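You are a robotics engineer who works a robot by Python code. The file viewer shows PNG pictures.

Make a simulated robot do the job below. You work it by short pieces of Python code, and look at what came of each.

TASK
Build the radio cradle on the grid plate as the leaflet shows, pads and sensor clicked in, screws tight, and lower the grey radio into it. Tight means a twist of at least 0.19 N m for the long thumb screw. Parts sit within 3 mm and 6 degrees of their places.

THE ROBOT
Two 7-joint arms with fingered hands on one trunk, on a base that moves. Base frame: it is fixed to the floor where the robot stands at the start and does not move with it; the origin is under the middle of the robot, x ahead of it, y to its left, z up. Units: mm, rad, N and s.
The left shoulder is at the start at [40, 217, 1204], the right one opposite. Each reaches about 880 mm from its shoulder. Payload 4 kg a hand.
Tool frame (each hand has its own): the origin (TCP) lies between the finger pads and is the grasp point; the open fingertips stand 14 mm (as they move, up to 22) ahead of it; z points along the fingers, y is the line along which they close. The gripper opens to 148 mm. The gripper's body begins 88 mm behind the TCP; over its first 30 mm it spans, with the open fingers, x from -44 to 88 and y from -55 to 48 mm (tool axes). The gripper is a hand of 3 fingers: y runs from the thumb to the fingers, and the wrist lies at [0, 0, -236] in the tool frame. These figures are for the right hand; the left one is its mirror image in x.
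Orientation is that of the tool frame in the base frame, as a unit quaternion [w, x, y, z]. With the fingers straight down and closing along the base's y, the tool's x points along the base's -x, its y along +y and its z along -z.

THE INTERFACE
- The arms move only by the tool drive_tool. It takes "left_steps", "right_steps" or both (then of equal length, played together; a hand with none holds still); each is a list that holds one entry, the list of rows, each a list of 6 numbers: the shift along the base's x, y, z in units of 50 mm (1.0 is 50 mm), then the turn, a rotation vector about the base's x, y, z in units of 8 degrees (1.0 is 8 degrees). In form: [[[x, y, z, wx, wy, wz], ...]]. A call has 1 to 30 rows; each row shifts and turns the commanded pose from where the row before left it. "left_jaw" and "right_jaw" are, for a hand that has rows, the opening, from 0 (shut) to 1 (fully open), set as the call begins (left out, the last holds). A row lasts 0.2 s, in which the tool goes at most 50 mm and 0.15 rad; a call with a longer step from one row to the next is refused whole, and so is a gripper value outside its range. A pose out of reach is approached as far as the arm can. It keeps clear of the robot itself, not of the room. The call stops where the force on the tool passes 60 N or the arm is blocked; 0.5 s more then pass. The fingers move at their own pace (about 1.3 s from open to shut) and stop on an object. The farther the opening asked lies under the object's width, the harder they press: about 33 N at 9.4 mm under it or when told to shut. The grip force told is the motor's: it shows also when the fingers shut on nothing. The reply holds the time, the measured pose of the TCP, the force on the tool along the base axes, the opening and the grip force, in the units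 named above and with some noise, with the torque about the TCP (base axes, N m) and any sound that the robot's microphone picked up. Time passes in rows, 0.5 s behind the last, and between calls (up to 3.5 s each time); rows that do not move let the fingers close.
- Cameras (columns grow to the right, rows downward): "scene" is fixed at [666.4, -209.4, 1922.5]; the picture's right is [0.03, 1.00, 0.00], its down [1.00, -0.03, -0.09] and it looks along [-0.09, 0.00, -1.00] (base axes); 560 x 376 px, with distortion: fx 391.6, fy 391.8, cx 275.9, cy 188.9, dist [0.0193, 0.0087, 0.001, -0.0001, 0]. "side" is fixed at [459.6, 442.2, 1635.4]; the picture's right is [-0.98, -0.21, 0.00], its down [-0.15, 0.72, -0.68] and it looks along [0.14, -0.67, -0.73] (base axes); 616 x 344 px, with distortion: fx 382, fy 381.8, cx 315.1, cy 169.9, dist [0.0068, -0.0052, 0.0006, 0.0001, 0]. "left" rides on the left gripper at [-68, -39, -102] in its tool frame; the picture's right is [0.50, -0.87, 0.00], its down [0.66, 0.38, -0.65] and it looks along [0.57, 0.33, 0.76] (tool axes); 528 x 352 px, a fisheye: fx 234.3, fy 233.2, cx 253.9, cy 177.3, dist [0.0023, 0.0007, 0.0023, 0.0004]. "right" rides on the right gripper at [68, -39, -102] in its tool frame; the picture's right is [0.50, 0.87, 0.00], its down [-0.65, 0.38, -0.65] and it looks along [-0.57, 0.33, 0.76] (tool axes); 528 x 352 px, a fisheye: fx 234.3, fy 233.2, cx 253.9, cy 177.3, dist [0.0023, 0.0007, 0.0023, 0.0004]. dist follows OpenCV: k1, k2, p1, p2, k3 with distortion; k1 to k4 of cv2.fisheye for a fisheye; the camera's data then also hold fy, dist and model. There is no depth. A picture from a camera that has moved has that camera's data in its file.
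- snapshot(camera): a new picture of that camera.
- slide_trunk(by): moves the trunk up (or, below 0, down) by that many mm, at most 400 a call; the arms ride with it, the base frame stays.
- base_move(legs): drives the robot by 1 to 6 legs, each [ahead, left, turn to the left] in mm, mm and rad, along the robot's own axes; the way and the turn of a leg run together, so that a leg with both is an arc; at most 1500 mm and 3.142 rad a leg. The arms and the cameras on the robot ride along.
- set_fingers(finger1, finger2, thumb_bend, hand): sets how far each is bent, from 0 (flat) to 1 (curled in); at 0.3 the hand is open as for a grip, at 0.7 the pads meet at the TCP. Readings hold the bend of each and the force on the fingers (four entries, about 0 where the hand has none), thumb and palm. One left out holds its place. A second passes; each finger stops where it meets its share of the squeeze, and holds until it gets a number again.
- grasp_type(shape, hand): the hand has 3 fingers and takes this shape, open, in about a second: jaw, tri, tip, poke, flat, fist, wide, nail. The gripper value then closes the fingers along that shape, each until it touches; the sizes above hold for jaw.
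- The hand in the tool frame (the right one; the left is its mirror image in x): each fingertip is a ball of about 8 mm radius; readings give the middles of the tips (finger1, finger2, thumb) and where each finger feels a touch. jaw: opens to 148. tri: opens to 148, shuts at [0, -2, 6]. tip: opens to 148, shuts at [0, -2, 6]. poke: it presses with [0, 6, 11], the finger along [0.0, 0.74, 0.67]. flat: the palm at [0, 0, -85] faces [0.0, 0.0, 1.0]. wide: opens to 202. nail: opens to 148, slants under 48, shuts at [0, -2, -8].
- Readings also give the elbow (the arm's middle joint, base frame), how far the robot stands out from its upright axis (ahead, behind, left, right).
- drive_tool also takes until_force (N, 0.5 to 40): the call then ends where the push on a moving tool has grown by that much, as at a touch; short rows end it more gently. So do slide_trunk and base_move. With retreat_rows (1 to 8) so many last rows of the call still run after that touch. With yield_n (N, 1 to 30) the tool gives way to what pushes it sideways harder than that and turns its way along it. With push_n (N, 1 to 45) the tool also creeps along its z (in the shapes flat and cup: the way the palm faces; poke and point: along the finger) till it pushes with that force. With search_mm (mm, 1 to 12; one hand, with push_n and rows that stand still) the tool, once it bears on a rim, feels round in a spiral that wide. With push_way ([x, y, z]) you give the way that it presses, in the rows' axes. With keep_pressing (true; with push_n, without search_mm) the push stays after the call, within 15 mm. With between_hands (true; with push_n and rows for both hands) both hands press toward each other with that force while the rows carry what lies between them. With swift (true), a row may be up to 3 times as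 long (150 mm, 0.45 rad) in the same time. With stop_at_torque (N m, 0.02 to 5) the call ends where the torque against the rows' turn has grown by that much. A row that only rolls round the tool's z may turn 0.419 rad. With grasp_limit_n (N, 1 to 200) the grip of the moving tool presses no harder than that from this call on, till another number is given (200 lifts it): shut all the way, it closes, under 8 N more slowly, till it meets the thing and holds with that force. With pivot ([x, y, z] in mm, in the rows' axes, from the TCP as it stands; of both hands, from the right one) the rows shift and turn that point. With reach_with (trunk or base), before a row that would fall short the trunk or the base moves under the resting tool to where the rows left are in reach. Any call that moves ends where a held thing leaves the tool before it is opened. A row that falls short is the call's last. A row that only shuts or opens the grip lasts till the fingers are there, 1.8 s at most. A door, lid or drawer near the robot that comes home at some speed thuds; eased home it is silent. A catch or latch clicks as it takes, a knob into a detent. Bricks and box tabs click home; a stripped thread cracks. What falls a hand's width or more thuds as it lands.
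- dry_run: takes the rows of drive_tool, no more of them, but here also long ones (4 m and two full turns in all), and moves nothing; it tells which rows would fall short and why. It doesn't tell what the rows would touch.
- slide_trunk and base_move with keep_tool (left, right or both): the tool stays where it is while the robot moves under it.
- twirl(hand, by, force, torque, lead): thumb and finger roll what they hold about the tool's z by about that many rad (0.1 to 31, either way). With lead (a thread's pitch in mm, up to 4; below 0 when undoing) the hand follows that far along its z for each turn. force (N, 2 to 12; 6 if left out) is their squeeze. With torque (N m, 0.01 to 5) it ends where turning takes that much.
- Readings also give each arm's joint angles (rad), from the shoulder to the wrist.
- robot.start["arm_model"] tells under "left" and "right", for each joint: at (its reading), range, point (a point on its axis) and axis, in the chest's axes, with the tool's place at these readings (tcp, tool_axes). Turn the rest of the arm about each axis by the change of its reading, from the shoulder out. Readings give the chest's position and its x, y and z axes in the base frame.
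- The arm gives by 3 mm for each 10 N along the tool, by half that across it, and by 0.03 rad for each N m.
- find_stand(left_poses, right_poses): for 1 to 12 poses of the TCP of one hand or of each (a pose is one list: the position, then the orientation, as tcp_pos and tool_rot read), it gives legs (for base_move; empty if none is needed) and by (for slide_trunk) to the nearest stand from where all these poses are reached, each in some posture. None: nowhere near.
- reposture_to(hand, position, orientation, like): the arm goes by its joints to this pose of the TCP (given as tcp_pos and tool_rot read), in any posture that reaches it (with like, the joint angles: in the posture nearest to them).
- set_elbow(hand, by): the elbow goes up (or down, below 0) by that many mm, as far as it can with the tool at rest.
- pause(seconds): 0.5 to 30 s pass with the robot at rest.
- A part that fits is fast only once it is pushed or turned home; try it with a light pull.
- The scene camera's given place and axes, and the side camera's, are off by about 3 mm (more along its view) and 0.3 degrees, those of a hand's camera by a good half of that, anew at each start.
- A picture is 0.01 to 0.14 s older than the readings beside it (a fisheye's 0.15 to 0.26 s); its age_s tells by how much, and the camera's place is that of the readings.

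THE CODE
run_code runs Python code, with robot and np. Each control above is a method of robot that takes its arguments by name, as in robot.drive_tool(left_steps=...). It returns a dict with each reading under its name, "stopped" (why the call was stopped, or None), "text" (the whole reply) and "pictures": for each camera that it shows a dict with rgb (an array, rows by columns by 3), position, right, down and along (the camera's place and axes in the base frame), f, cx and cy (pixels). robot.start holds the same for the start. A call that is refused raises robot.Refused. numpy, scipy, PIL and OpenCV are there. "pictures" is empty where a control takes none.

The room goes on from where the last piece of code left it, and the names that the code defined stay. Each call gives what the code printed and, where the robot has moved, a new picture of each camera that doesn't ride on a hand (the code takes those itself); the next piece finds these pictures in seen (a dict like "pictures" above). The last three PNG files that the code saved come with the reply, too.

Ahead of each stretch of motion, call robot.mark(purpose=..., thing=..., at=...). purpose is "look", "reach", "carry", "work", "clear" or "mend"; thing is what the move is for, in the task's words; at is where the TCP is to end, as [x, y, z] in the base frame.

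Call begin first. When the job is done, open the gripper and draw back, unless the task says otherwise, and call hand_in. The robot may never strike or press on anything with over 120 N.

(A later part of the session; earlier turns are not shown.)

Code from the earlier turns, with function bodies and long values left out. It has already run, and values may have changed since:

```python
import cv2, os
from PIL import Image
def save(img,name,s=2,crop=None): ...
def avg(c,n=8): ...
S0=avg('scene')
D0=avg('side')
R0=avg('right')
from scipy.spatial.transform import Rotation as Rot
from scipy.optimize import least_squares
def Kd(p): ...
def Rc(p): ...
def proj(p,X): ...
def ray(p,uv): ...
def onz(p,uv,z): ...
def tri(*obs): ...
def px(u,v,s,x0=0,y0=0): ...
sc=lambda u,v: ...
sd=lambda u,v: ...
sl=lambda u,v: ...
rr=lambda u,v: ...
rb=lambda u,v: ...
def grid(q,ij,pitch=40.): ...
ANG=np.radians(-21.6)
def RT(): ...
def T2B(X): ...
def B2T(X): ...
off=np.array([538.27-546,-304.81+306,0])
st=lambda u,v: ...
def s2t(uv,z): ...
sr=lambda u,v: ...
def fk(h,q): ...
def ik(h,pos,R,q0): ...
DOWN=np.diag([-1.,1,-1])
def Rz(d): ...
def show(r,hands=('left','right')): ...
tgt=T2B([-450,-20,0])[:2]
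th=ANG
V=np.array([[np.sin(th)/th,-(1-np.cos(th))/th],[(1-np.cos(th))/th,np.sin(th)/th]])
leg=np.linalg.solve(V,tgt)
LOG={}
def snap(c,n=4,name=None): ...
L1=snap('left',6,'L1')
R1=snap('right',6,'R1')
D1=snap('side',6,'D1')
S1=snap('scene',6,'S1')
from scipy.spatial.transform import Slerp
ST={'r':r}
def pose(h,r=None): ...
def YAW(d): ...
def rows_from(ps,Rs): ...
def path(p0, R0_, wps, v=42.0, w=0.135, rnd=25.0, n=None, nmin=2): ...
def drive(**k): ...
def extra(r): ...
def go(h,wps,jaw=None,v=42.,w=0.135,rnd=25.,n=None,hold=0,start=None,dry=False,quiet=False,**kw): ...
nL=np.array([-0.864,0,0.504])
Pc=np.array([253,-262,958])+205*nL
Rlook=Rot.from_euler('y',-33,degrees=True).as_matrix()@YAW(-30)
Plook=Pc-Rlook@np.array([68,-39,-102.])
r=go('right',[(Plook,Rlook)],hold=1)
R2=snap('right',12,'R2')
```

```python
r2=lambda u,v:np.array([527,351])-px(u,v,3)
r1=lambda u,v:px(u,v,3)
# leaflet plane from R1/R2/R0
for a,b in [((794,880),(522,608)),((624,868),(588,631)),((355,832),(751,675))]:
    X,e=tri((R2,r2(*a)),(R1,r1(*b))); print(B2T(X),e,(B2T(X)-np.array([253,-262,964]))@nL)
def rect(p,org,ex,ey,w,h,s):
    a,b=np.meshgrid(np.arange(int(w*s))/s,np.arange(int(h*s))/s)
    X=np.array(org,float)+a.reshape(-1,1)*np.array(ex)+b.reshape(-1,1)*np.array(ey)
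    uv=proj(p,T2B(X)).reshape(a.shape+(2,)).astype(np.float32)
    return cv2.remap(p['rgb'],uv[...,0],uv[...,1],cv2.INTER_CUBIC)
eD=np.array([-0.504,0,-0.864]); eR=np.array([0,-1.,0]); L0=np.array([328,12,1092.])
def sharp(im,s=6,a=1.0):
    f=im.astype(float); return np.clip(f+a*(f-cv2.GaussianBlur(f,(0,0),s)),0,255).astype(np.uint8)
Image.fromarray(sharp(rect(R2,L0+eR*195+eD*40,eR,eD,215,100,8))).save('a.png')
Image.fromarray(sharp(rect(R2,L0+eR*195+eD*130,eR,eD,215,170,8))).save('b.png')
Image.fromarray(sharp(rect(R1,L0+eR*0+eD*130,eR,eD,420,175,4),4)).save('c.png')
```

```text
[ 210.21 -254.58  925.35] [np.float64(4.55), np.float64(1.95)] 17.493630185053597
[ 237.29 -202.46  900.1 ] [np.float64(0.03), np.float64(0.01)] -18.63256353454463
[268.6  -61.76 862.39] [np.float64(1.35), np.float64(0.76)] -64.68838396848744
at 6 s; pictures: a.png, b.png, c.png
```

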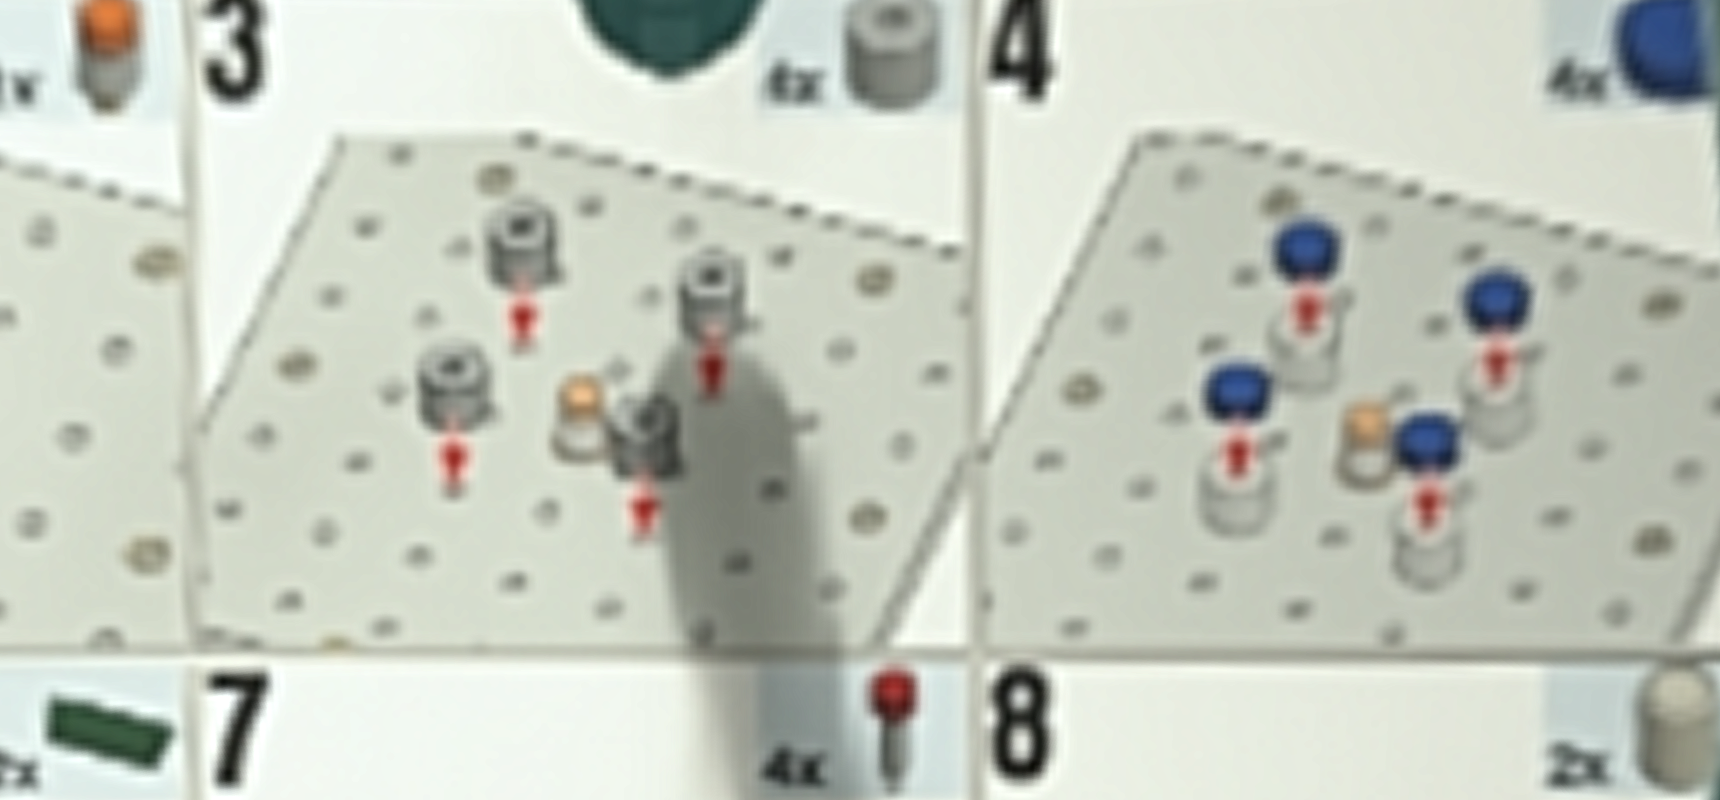

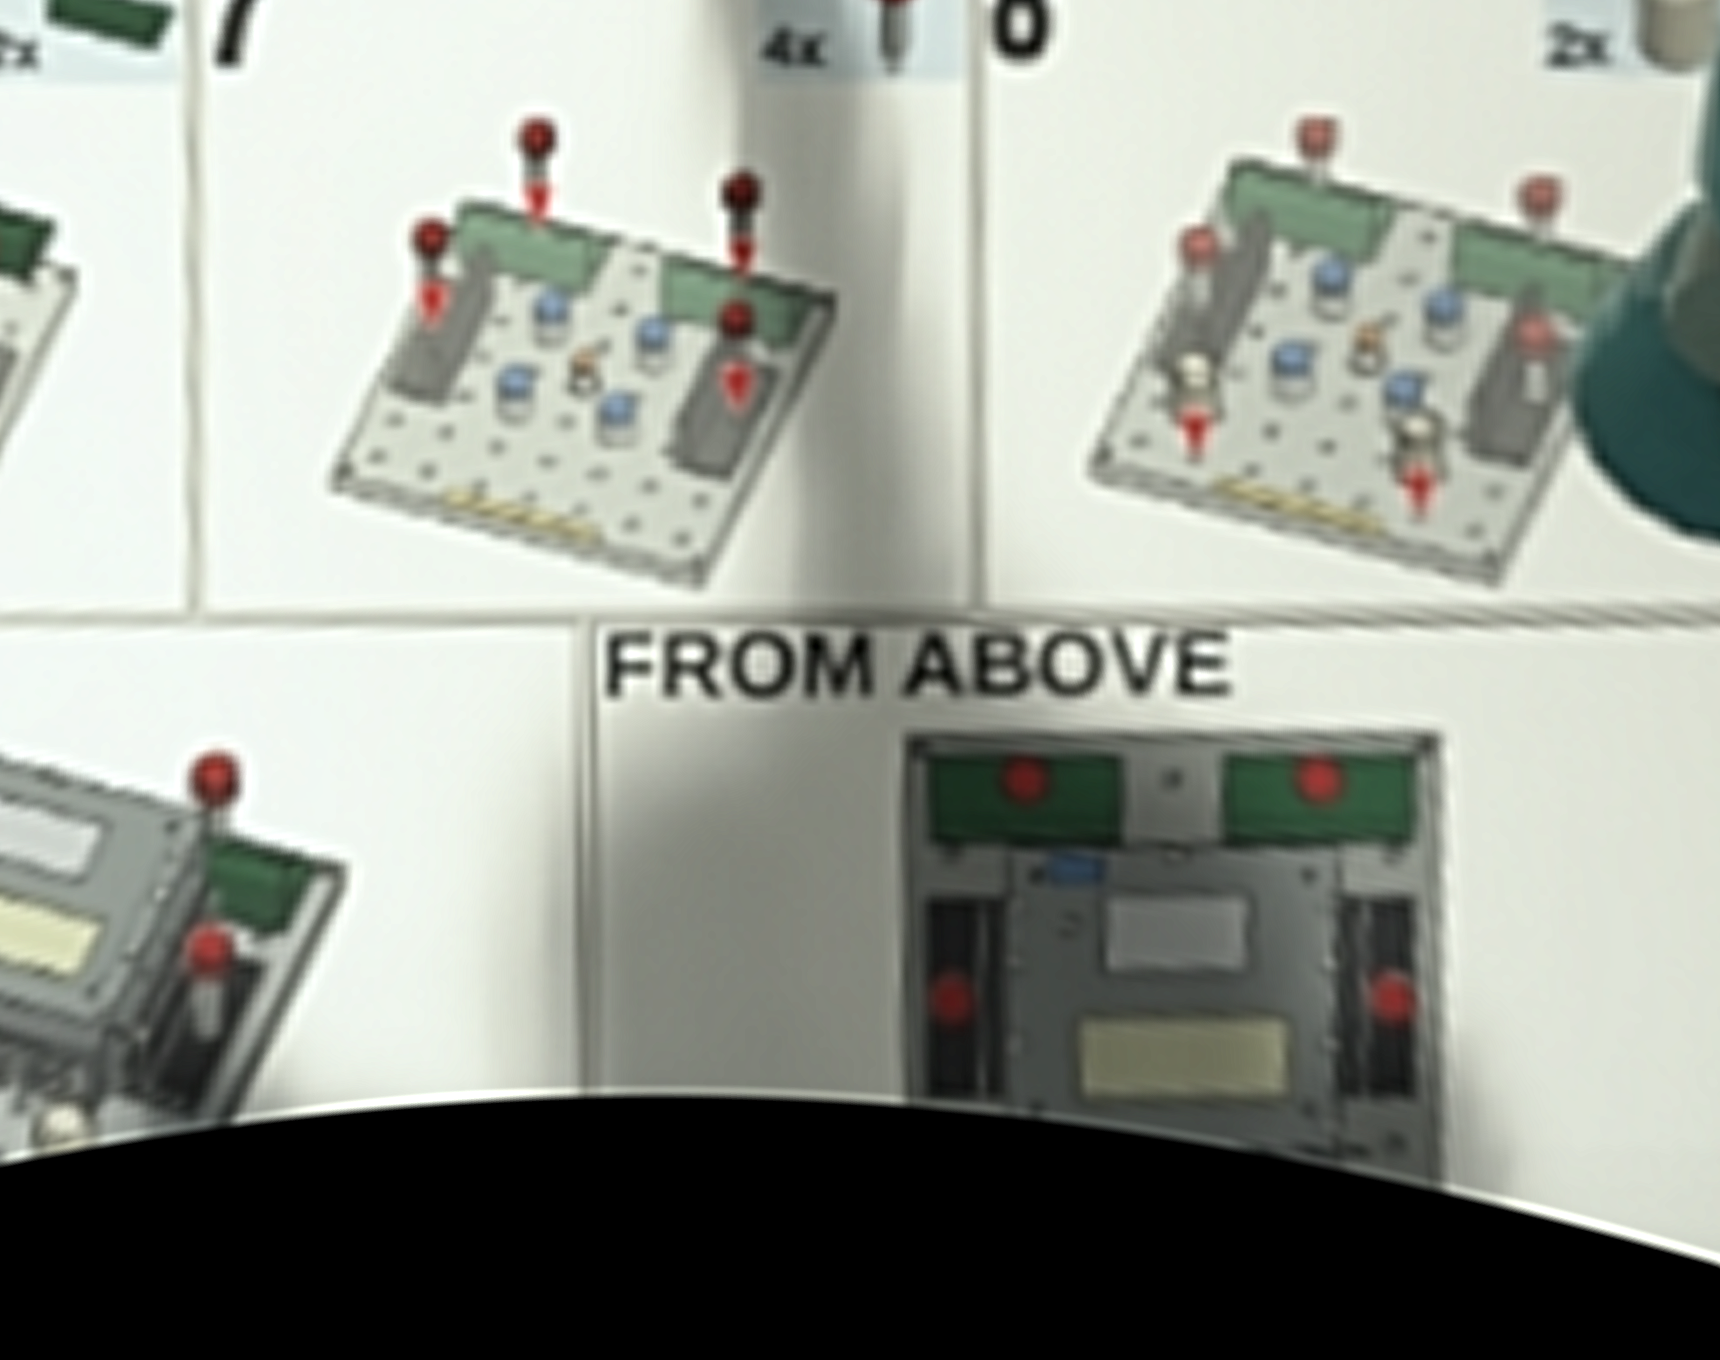

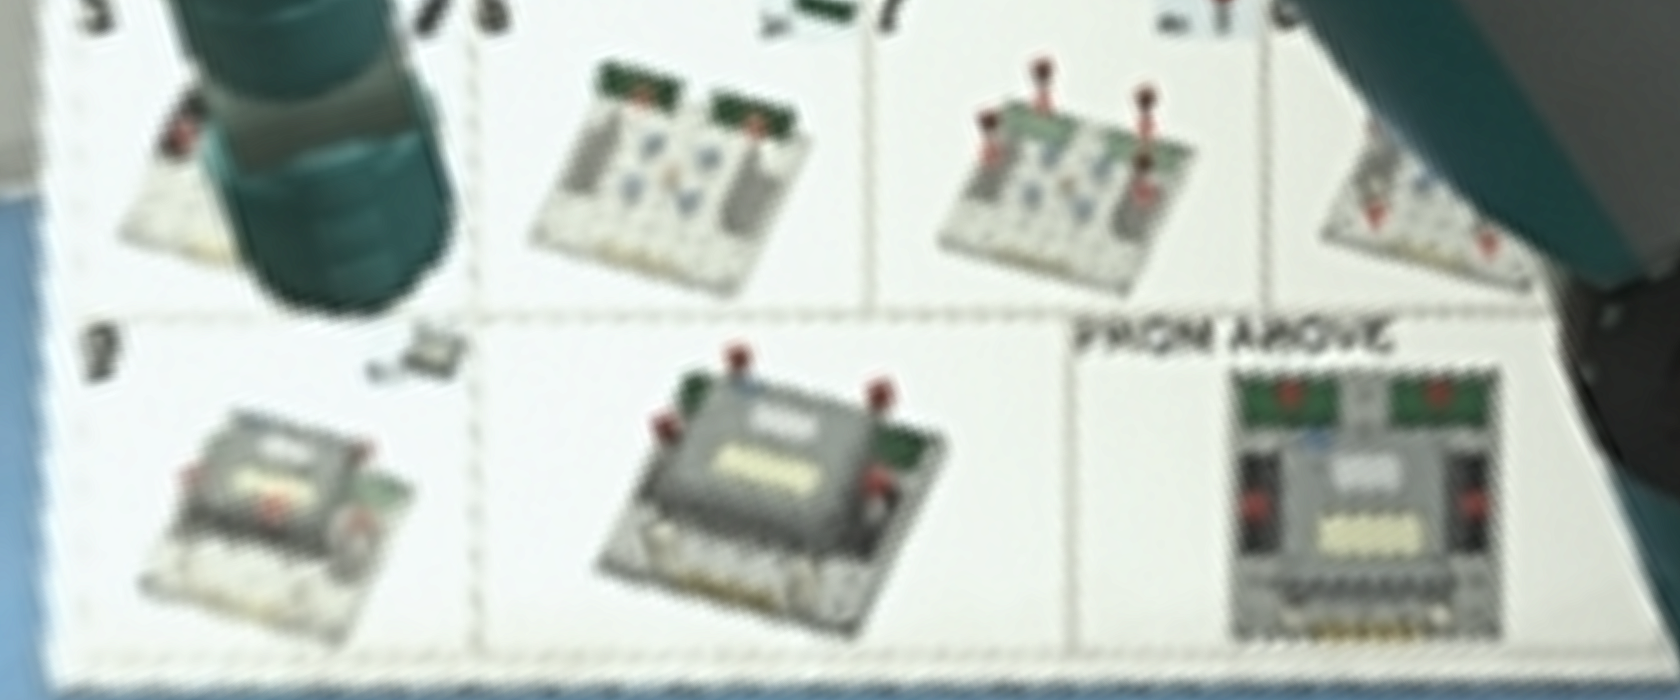

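```python
ZP=840.
GIJ=np.array([(i,j) for i in range(-3,4) for j in range(-3,4)])
GH=np.c_[GIJ*40.,np.zeros(49)]   # plate frame, z=0 on the plate top
def camT(p):
    # camera in table frame, with z measured from ZP
    q=dict(p); q['position']=B2T(p['position'])-[0,0,ZP]
    for k in ('right','down','along'): q[k]=np.array(p[k])@RT()
    return q
def adj(c,x):
    q=dict(c); q['position']=c['position']+x[:3]; R=Rot.from_rotvec(x[3:6]).as_matrix()
    for k in ('right','down','along'): q[k]=R@c[k]
    return q
def find_dark(c,X,rad=3.2,search=5.,mincon=35):
    g=c['rgb'].astype(np.float32).mean(2); out=[]
    s=4; W=int((search+9)*s); a,b=np.meshgrid(np.arange(-W,W+1)/s,np.arange(-W,W+1)/s); rr_=np.hypot(a,b)
    k=int(6.2*s); ker=rr_[W-k:W+k+1,W-k:W+k+1]; tpl=cv2.GaussianBlur((ker>rad).astype(np.float32),(0,0),s*0.7)
    for n,x in enumerate(X):
        uv=proj(c,np.c_[x[0]+a.ravel(),x[1]+b.ravel(),np.full(a.size,x[2])]).reshape(a.shape+(2,)).astype(np.float32)
        u0=uv[W,W]
        if not(4<u0[0]<g.shape[1]-5 and 4<u0[1]<g.shape[0]-5): continue
        im=cv2.remap(g,uv[...,0],uv[...,1],cv2.INTER_CUBIC,borderMode=cv2.BORDER_REPLICATE)
        m=cv2.matchTemplate(im,tpl,cv2.TM_CCOEFF_NORMED); cy=m.shape[0]//2
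        yy,xx=np.mgrid[:m.shape[0],:m.shape[1]]; m2=np.where(np.hypot(yy-cy,xx-cy)<=search*s,m,-1)
        iy,ix=np.unravel_index(m2.argmax(),m.shape); sub=im[iy:iy+2*k+1,ix:ix+2*k+1]
        con=sub[ker>5].mean()-sub[ker<2].mean()
        if m[iy,ix]<0.82 or con<mincon: continue
        dx=0.5*(m[iy,ix-1]-m[iy,ix+1])/(m[iy,ix-1]-2*m[iy,ix]+m[iy,ix+1]); dy=0.5*(m[iy-1,ix]-m[iy+1,ix])/(m[iy-1,ix]-2*m[iy,ix]+m[iy+1,ix])
        out.append((n,proj(c,[x[0]+(ix+dx-cy)/s,x[1]+(iy+dy-cy)/s,x[2]])[0],m[iy,ix],con))
    return out
def pnp(c,X=GH,search=7.,sp=3.,sr=0.006,verbose=True,mincon=60):
    x=np.zeros(6)
    for it,se in enumerate((search,3.)):
        d=find_dark(adj(c,x),X,search=se,mincon=mincon); idx=[a[0] for a in d]; uv=np.array([a[1] for a in d])
        f=least_squares(lambda x:np.r_[(proj(adj(c,x),X[idx])-uv).ravel()/0.2,x[:3]/sp,x[3:]/sr],x,loss='soft_l1'); x=f.x
    res=proj(adj(c,x),X[idx])-uv
    if verbose: print('n',len(idx),'rms',res.std().round(2),'dpos',x[:3],'drot deg',np.degrees(x[3:]))
    q=adj(c,x); q['obs']=(np.array(idx),uv); q['x']=x
    return q
C={}
for n,p in [('R0',R0),('R1',R1),('L1',L1),('D0',D0),('D1',D1),('S0',S0),('S1',S1)]:
    print(n,end=' '); c=camT(p)
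    if n[0]=='S': c=adj(c,np.r_[-off@RT(),0,0,0])
    try: C[n]=pnp(c,search=10 if n[0]=='D' else 7,mincon=40)
    except Exception as e: print(e)
save(L1['rgb'],'a.png',9,(140,50,310,190))
save(R0['rgb'],'b.png',12,(230,130,360,250))
save(D1['rgb'],'c.png',12,(235,195,355,320))
```

```text
R0 n 41 rms 0.18 dpos [-1.47 -1.77  0.38] drot deg [0.29 0.06 0.03]
R1 n 40 rms 0.11 dpos [ 1.29 -3.21 -0.89] drot deg [ 0.37 -0.1  -0.01]
L1 n 27 rms 0.22 dpos [ 5.54 -1.92 -1.46] drot deg [-0.22  0.36  0.15]
D0 n 12 rms 0.06 dpos [ 0.14 -2.82 -0.86] drot deg [ 0.11  0.11 -0.07]
D1 n 6 rms 0.04 dpos [-0.24 -0.56 -0.54] drot deg [ 0.03  0.07 -0.11]
S0 n 25 rms 0.34 dpos [ 0.66  0.77 -4.18] drot deg [0.03 0.06 0.28]
S1 n 25 rms 0.28 dpos [ 0.82  1.67 -7.04] drot deg [-0.06  0.   -0.09]
at 6 s; pictures: a.png, b.png, c.png
```

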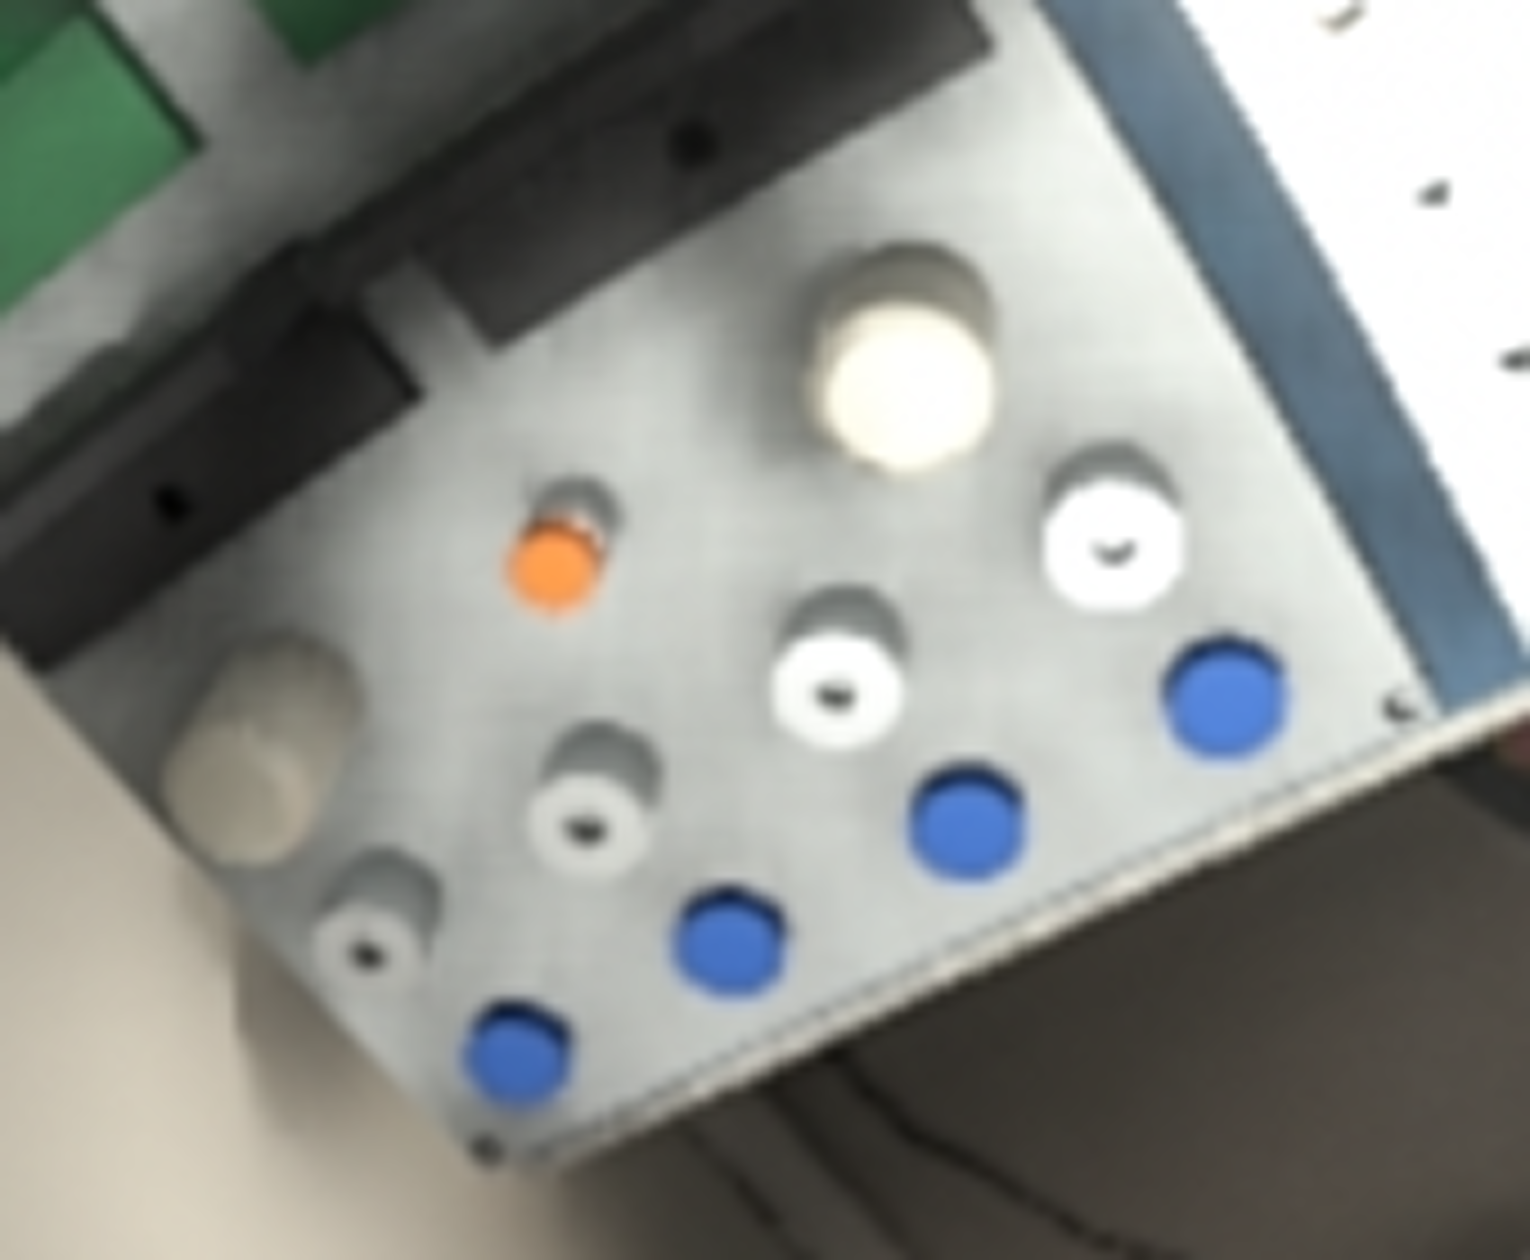

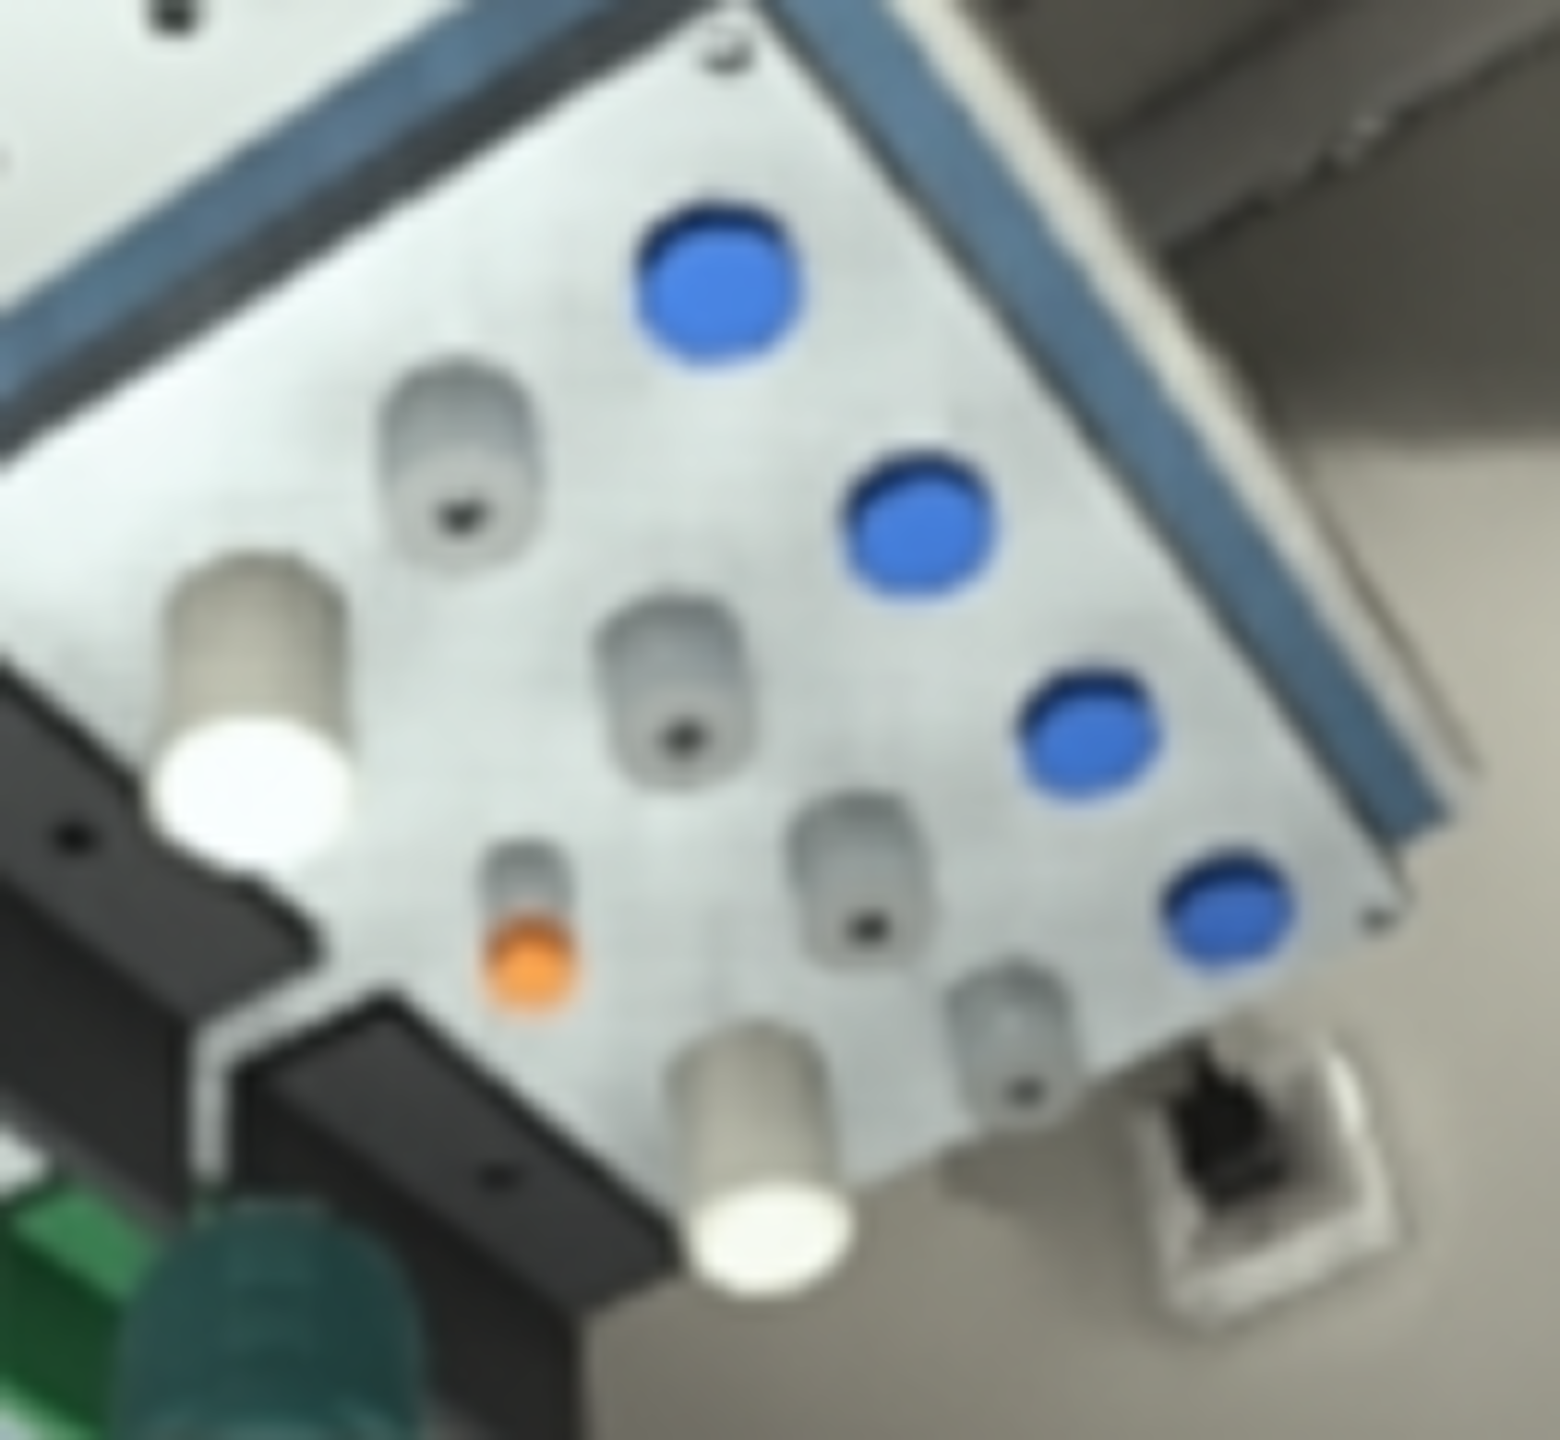

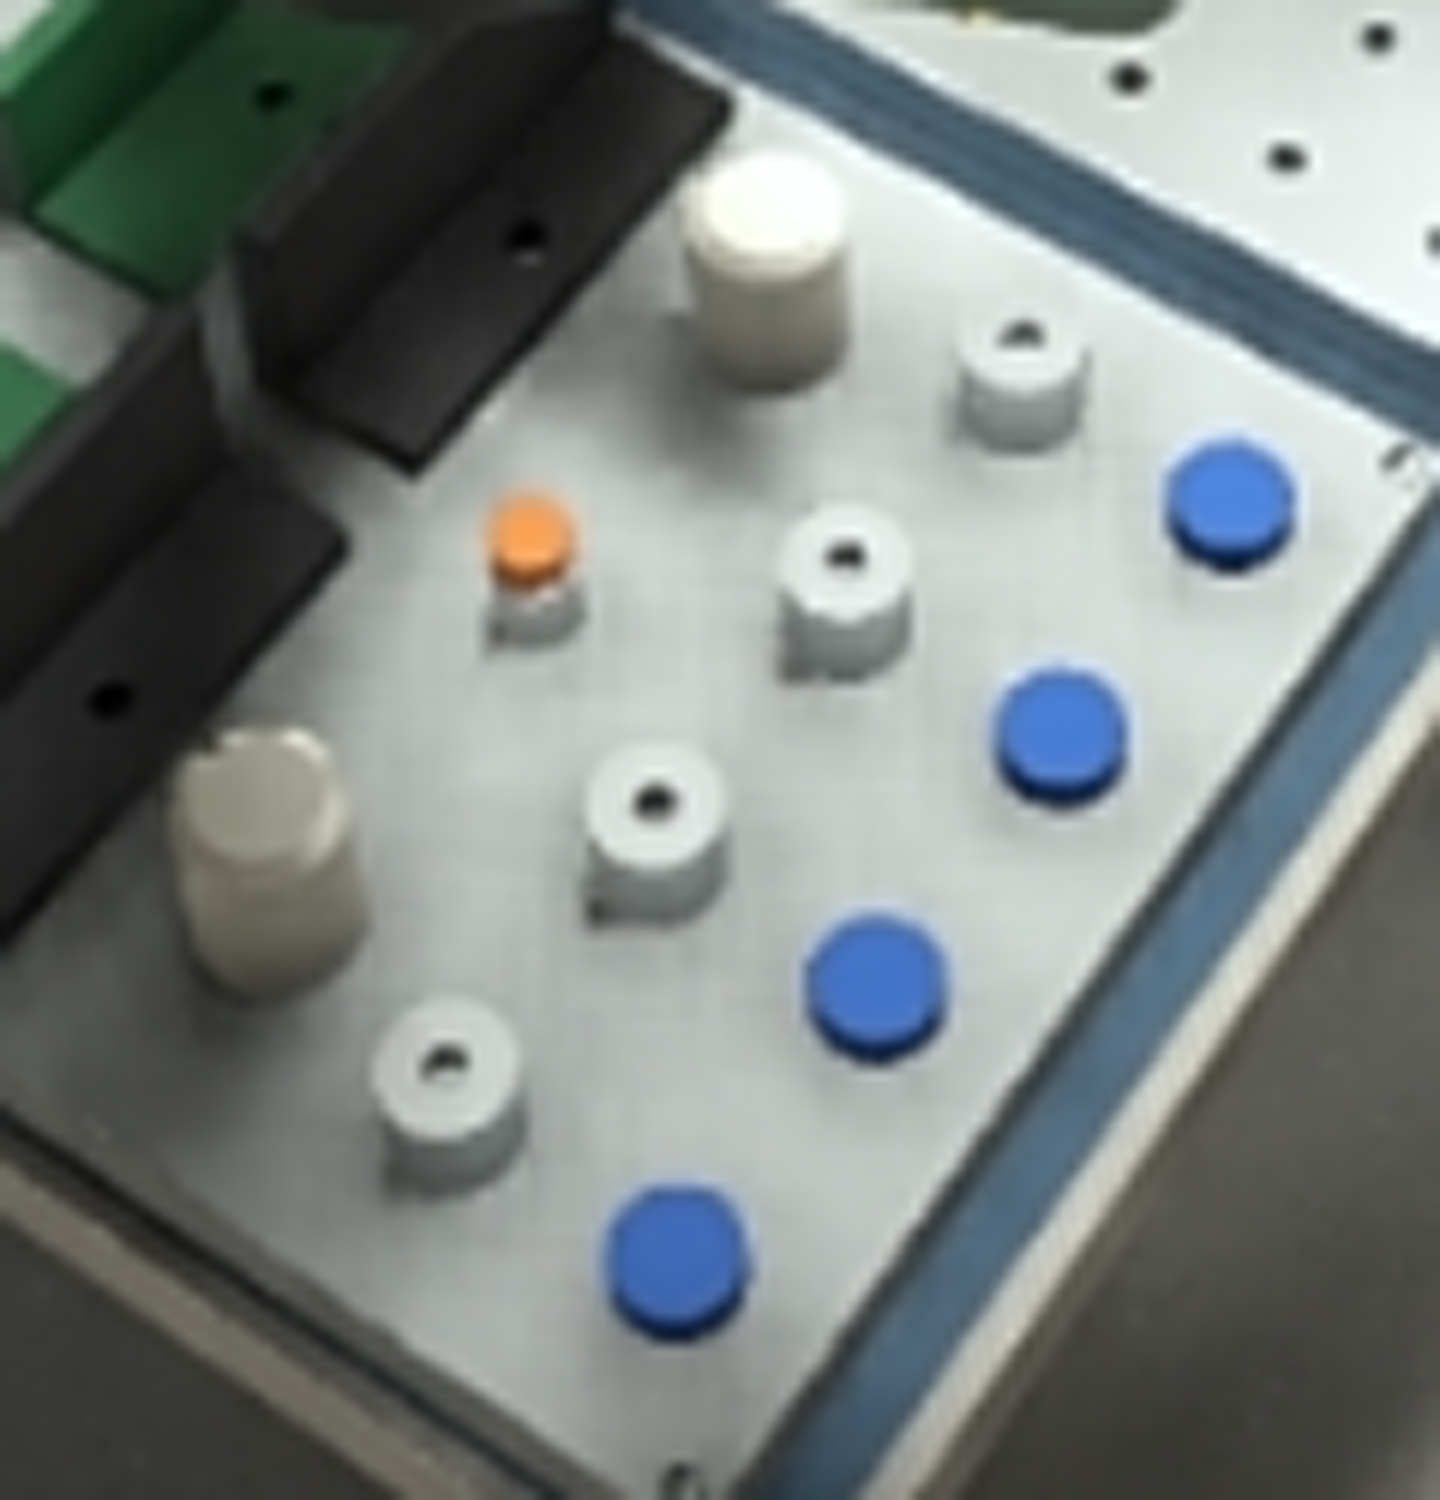

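```python
la=lambda u,v:px(u,v,9,140,50); r0=lambda u,v:px(u,v,12,230,130); d1=lambda u,v:px(u,v,12,235,195); l3=lambda u,v:px(u,v,3)
OBS={
'sensor':dict(L1=la(553,570),R0=r0(530,972),D=d1(532,533),S=st(650,582)),
'sp0':dict(L1=la(1113,545),R0=r0(461,515),D=d1(1022,338),S=st(439,340)),
'sp1':dict(L1=la(836,692),R0=r0(682,738),D=d1(846,560),S=st(615,403)),
'sp2':dict(L1=la(586,828),R0=r0(868,927),D=d1(655,802),S=st(792,468)),
'sp3':dict(L1=la(367,955),R0=r0(1022,1090),D=d1(446,1064),S=st(970,532)),
'pad0':dict(L1=la(1226,706),R0=r0(719,298),D=d1(1231,491),S=st(481,211)),
'pad1':dict(L1=la(967,830),R0=r0(919,539),D=d1(1061,723),S=st(654,274)),
'pad2':dict(L1=la(728,950),R0=r0(1090,748),D=d1(877,973),S=st(827,336)),
'pad3':dict(L1=la(516,1063),R0=r0(1231,921),D=d1(677,1247),S=st(1002,398)),
'post0':dict(L1=la(906,392),R0=r0(253,800),D=d1(767,203),S=st(429,495)),
'post1':dict(R0=r0(771,1239),D=d1(255,792),S=st(886,663)),
'bk0':dict(L1=la(692,145),R0=r0(73,836),D=d1(526,238),S=st(408,663)),
'bk1':dict(L1=la(172,503),R0=r0(497,1177),D=d1(111,700),S=st(779,797)),
'gr0':dict(L1=l3(582,101),D=d1(271,96),S=st(342,853)),
'gr1':dict(L1=l3(412,235),D=sd(403,625),S=st(711,989)),
'sc0':dict(R0=rb(611,1177),D=sd(537,148),S=st(200,1034)),
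'sc1':dict(L1=l3(416,51),R0=rb(713,1238),D=sd(421,255),S=st(385,1106)),
'sc2':dict(L1=l3(332,133),R0=rb(804,1290),D=sd(295,371),S=st(572,1177)),
'sc3':dict(L1=l3(265,209),R0=rb(884,1334),D=sd(158,497),S=st(761,1245)),
}
cams={'R0':camT(R0),'L1':camT(L1),'D':camT(D0),'S':camT(S0)}
gob={'R0':[C['R0']['obs']],'L1':[C['L1']['obs']],'D':[C['D0']['obs'],C['D1']['obs']],'S':[C['S0']['obs'],C['S1']['obs']]}
cn=list(cams); pn=list(OBS)
X0=np.array([tri(*[(cams[c],uv) for c,uv in OBS[n].items()])[0] for n in pn])
def ba(z):
    out=[]; cc={c:adj(cams[c],z[6*i:6*i+6]) for i,c in enumerate(cn)}; X=z[24:].reshape(-1,3)
    for i,c in enumerate(cn):
        for idx,uv in gob[c]: out.append((proj(cc[c],GH[idx])-uv).ravel()/(0.4 if c=='S' else 0.2))
        out.append(z[6*i:6*i+3]/4); out.append(z[6*i+3:6*i+6]/0.006)
    for k,n in enumerate(pn):
        for c,uv in OBS[n].items(): out.append((proj(cc[c],X[k])[0]-uv)/0.25)
    return np.concatenate(out)
f=least_squares(ba,np.r_[np.zeros(24),X0.ravel()],loss='soft_l1',x_scale='jac')
CC={c:adj(cams[c],f.x[6*i:6*i+6]) for i,c in enumerate(cn)}
for i,c in enumerate(cn): print(c,f.x[6*i:6*i+3],np.degrees(f.x[6*i+3:6*i+6]))
PT=dict(zip(pn,f.x[24:].reshape(-1,3)))
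for n in pn: print(n,PT[n].round(1),[np.linalg.norm(proj(CC[c],PT[n])[0]-uv).round(2).item() for c,uv in OBS[n].items()])
print('tray screws',tri((CC['L1'],la(1402,708)),(CC['R0'],r0(727,50)),(CC['D'],d1(1403,465)),(CC['S'],st(418,123))))
```

```text
R0 [-1.18 -2.19  0.44] [0.36 0.1  0.03]
L1 [ 3.64 -2.67 -0.21] [-0.09  0.09  0.19]
D [ 1.22 -0.19 -5.22] [-0.14  0.1  -0.11]
S [ 8.67 -0.09 -4.46] [0.15 0.03 0.05]
sensor [-14.7 299.9  28.7] [0.28, 0.18, 0.1, 0.1]
sp0 [-67.4 206.4  25.3] [0.04, 0.08, 0.11, 0.07]
sp1 [-67.7 269.4  25.6] [0.07, 0.06, 0.06, 0.02]
sp2 [-67.7 332.4  25.2] [0.09, 0.06, 0.13, 0.07]
sp3 [-67.7 395.4  25.7] [0.08, 0.06, 0.11, 0.03]
pad0 [-117.5  206.3   10.9] [0.17, 0.17, 0.19, 0.28]
pad1 [-117.3  269.1   10.4] [0.09, 0.14, 0.17, 0.25]
pad2 [-117.2  332.    10.7] [0.17, 0.32, 0.18, 0.2]
pad3 [-117.7  395.    10.7] [0.19, 0.29, 0.09, 0.23]
post0 [-14.8 219.3  45.6] [0.17, 0.25, 0.12, 0.08]
post1 [-14.6 379.1  45.5] [0.47, 0.46, 0.3]
bk0 [ 38.4 234.2  11.1] [0.1, 0.13, 0.11, 0.18]
bk1 [ 38.1 366.5  11.5] [0.13, 0.22, 0.11, 0.34]
gr0 [105.8 234.3  11.3] [0.21, 0.3, 0.2]
gr1 [105.6 365.7  10.8] [0.3, 0.21, 0.19]
sc0 [174.4 206.2  66.4] [0.27, 0.19, 0.29]
sc1 [174.5 269.1  66.5] [0.06, 0.05, 0.0, 0.06]
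sc2 [174.6 331.7  66.1] [0.17, 0.06, 0.03, 0.18]
sc3 [174.4 394.6  66. ] [0.15, 0.47, 0.15, 0.08]
tray screws (array([-140.78,  175.45,    1.36]), [np.float64(0.29), np.float64(0.28), np.float64(0.1), np.float64(0.29)])
at 6 s; pictures: none, as the robot has not moved
```

```python
def go2(wl,wr,jl=None,jr=None,v=42.,w=0.135,hold=0,n=None,dry=False,sl0=None,sr0=None,**kw):
    a=sl0 or pose('left'); b=sr0 or pose('right')
    if n is None: n=max(len(path(*a,wl,v,w)[0]),len(path(*b,wr,v,w)[0]))-1
    rl=rows_from(*path(*a,wl,v,w,n=n))+[[0.]*6]*hold; rr_=rows_from(*path(*b,wr,v,w,n=n))+[[0.]*6]*hold
    if dry:
        d=robot.dry_run(left_steps=[rl],right_steps=[rr_]); print(len(rl),'rows;',d['text']); return d
    k=dict(left_steps=[rl],right_steps=[rr_]); k.update(kw)
    if jl is not None: k['left_jaw']=float(jl)
    if jr is not None: k['right_jaw']=float(jr)
    r=drive(**k); show(r); extra(r); return r
Z=lambda u,v,z:np.array([u,v,z+ZP],float)
tl=Z(-14.7-2,299.9+2,75)
wl=[(Z(-12,285,150),YAW(50)),(tl,YAW(60))]; wr=[(Z(-30,-340,180),YAW(60))]
go2(wl,wr,dry=True)
robot.mark(purpose='reach',thing='sensor',at=T2B(tl).tolist())
r=go2(wl,wr,jl=36/148,hold=1)
print(r['left_fingertips'],r['left_bend'])
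L2=snap('left',6,'L2'); R3=snap('right',6,'R3'); save(L2['rgb'],'a.png',3); save(R3['rgb'],'b.png',3)
```

```text
15 rows; every row is in reach
left fingertips at the last pose, as now bent (base frame): [[671.0, 58.0, 909.0], [559.0, -30.0, 909.0], [691.0, -82.0, 909.0]]
right fingertips at the last pose, as now bent (base frame): [[311.0, -620.0, 1016.0], [422.0, -532.0, 1016.0], [443.0, -672.0, 1016.0]]
t 10.2 stopped: None
left T [-19.1 303.  916. ] ypr [59.8 -0.1  0.2] F [0.2 0.3 0.1] M [ 0.01 -0.04  0.01] w 36.7 g 0.1 q [ 1.32  1.09 -1.41  2.01 -2.32  1.89 -0.22]
right T [ -33.3 -336.1 1021.6] ypr [59.8  0.3  0.3] F [-0.  -1.1  0.7] M [-0.03  0.03  0.01] w 147.9 g 0.0 q [ 1.66  1.09 -1.49  2.05 -2.16  2.08  0.79]
   left joints allow a turn about the tool's z of : [2.967, -3.665]
   right joints allow a turn about the tool's z of : [2.618, -3.84]
[[-22.2, 13.2, 6.0], [22.2, 12.5, 4.8], [-0.3, -26.1, 6.7]] [0.61, 0.61, 0.6]
at 10 s; pictures: scene, side, a.png, b.png
```

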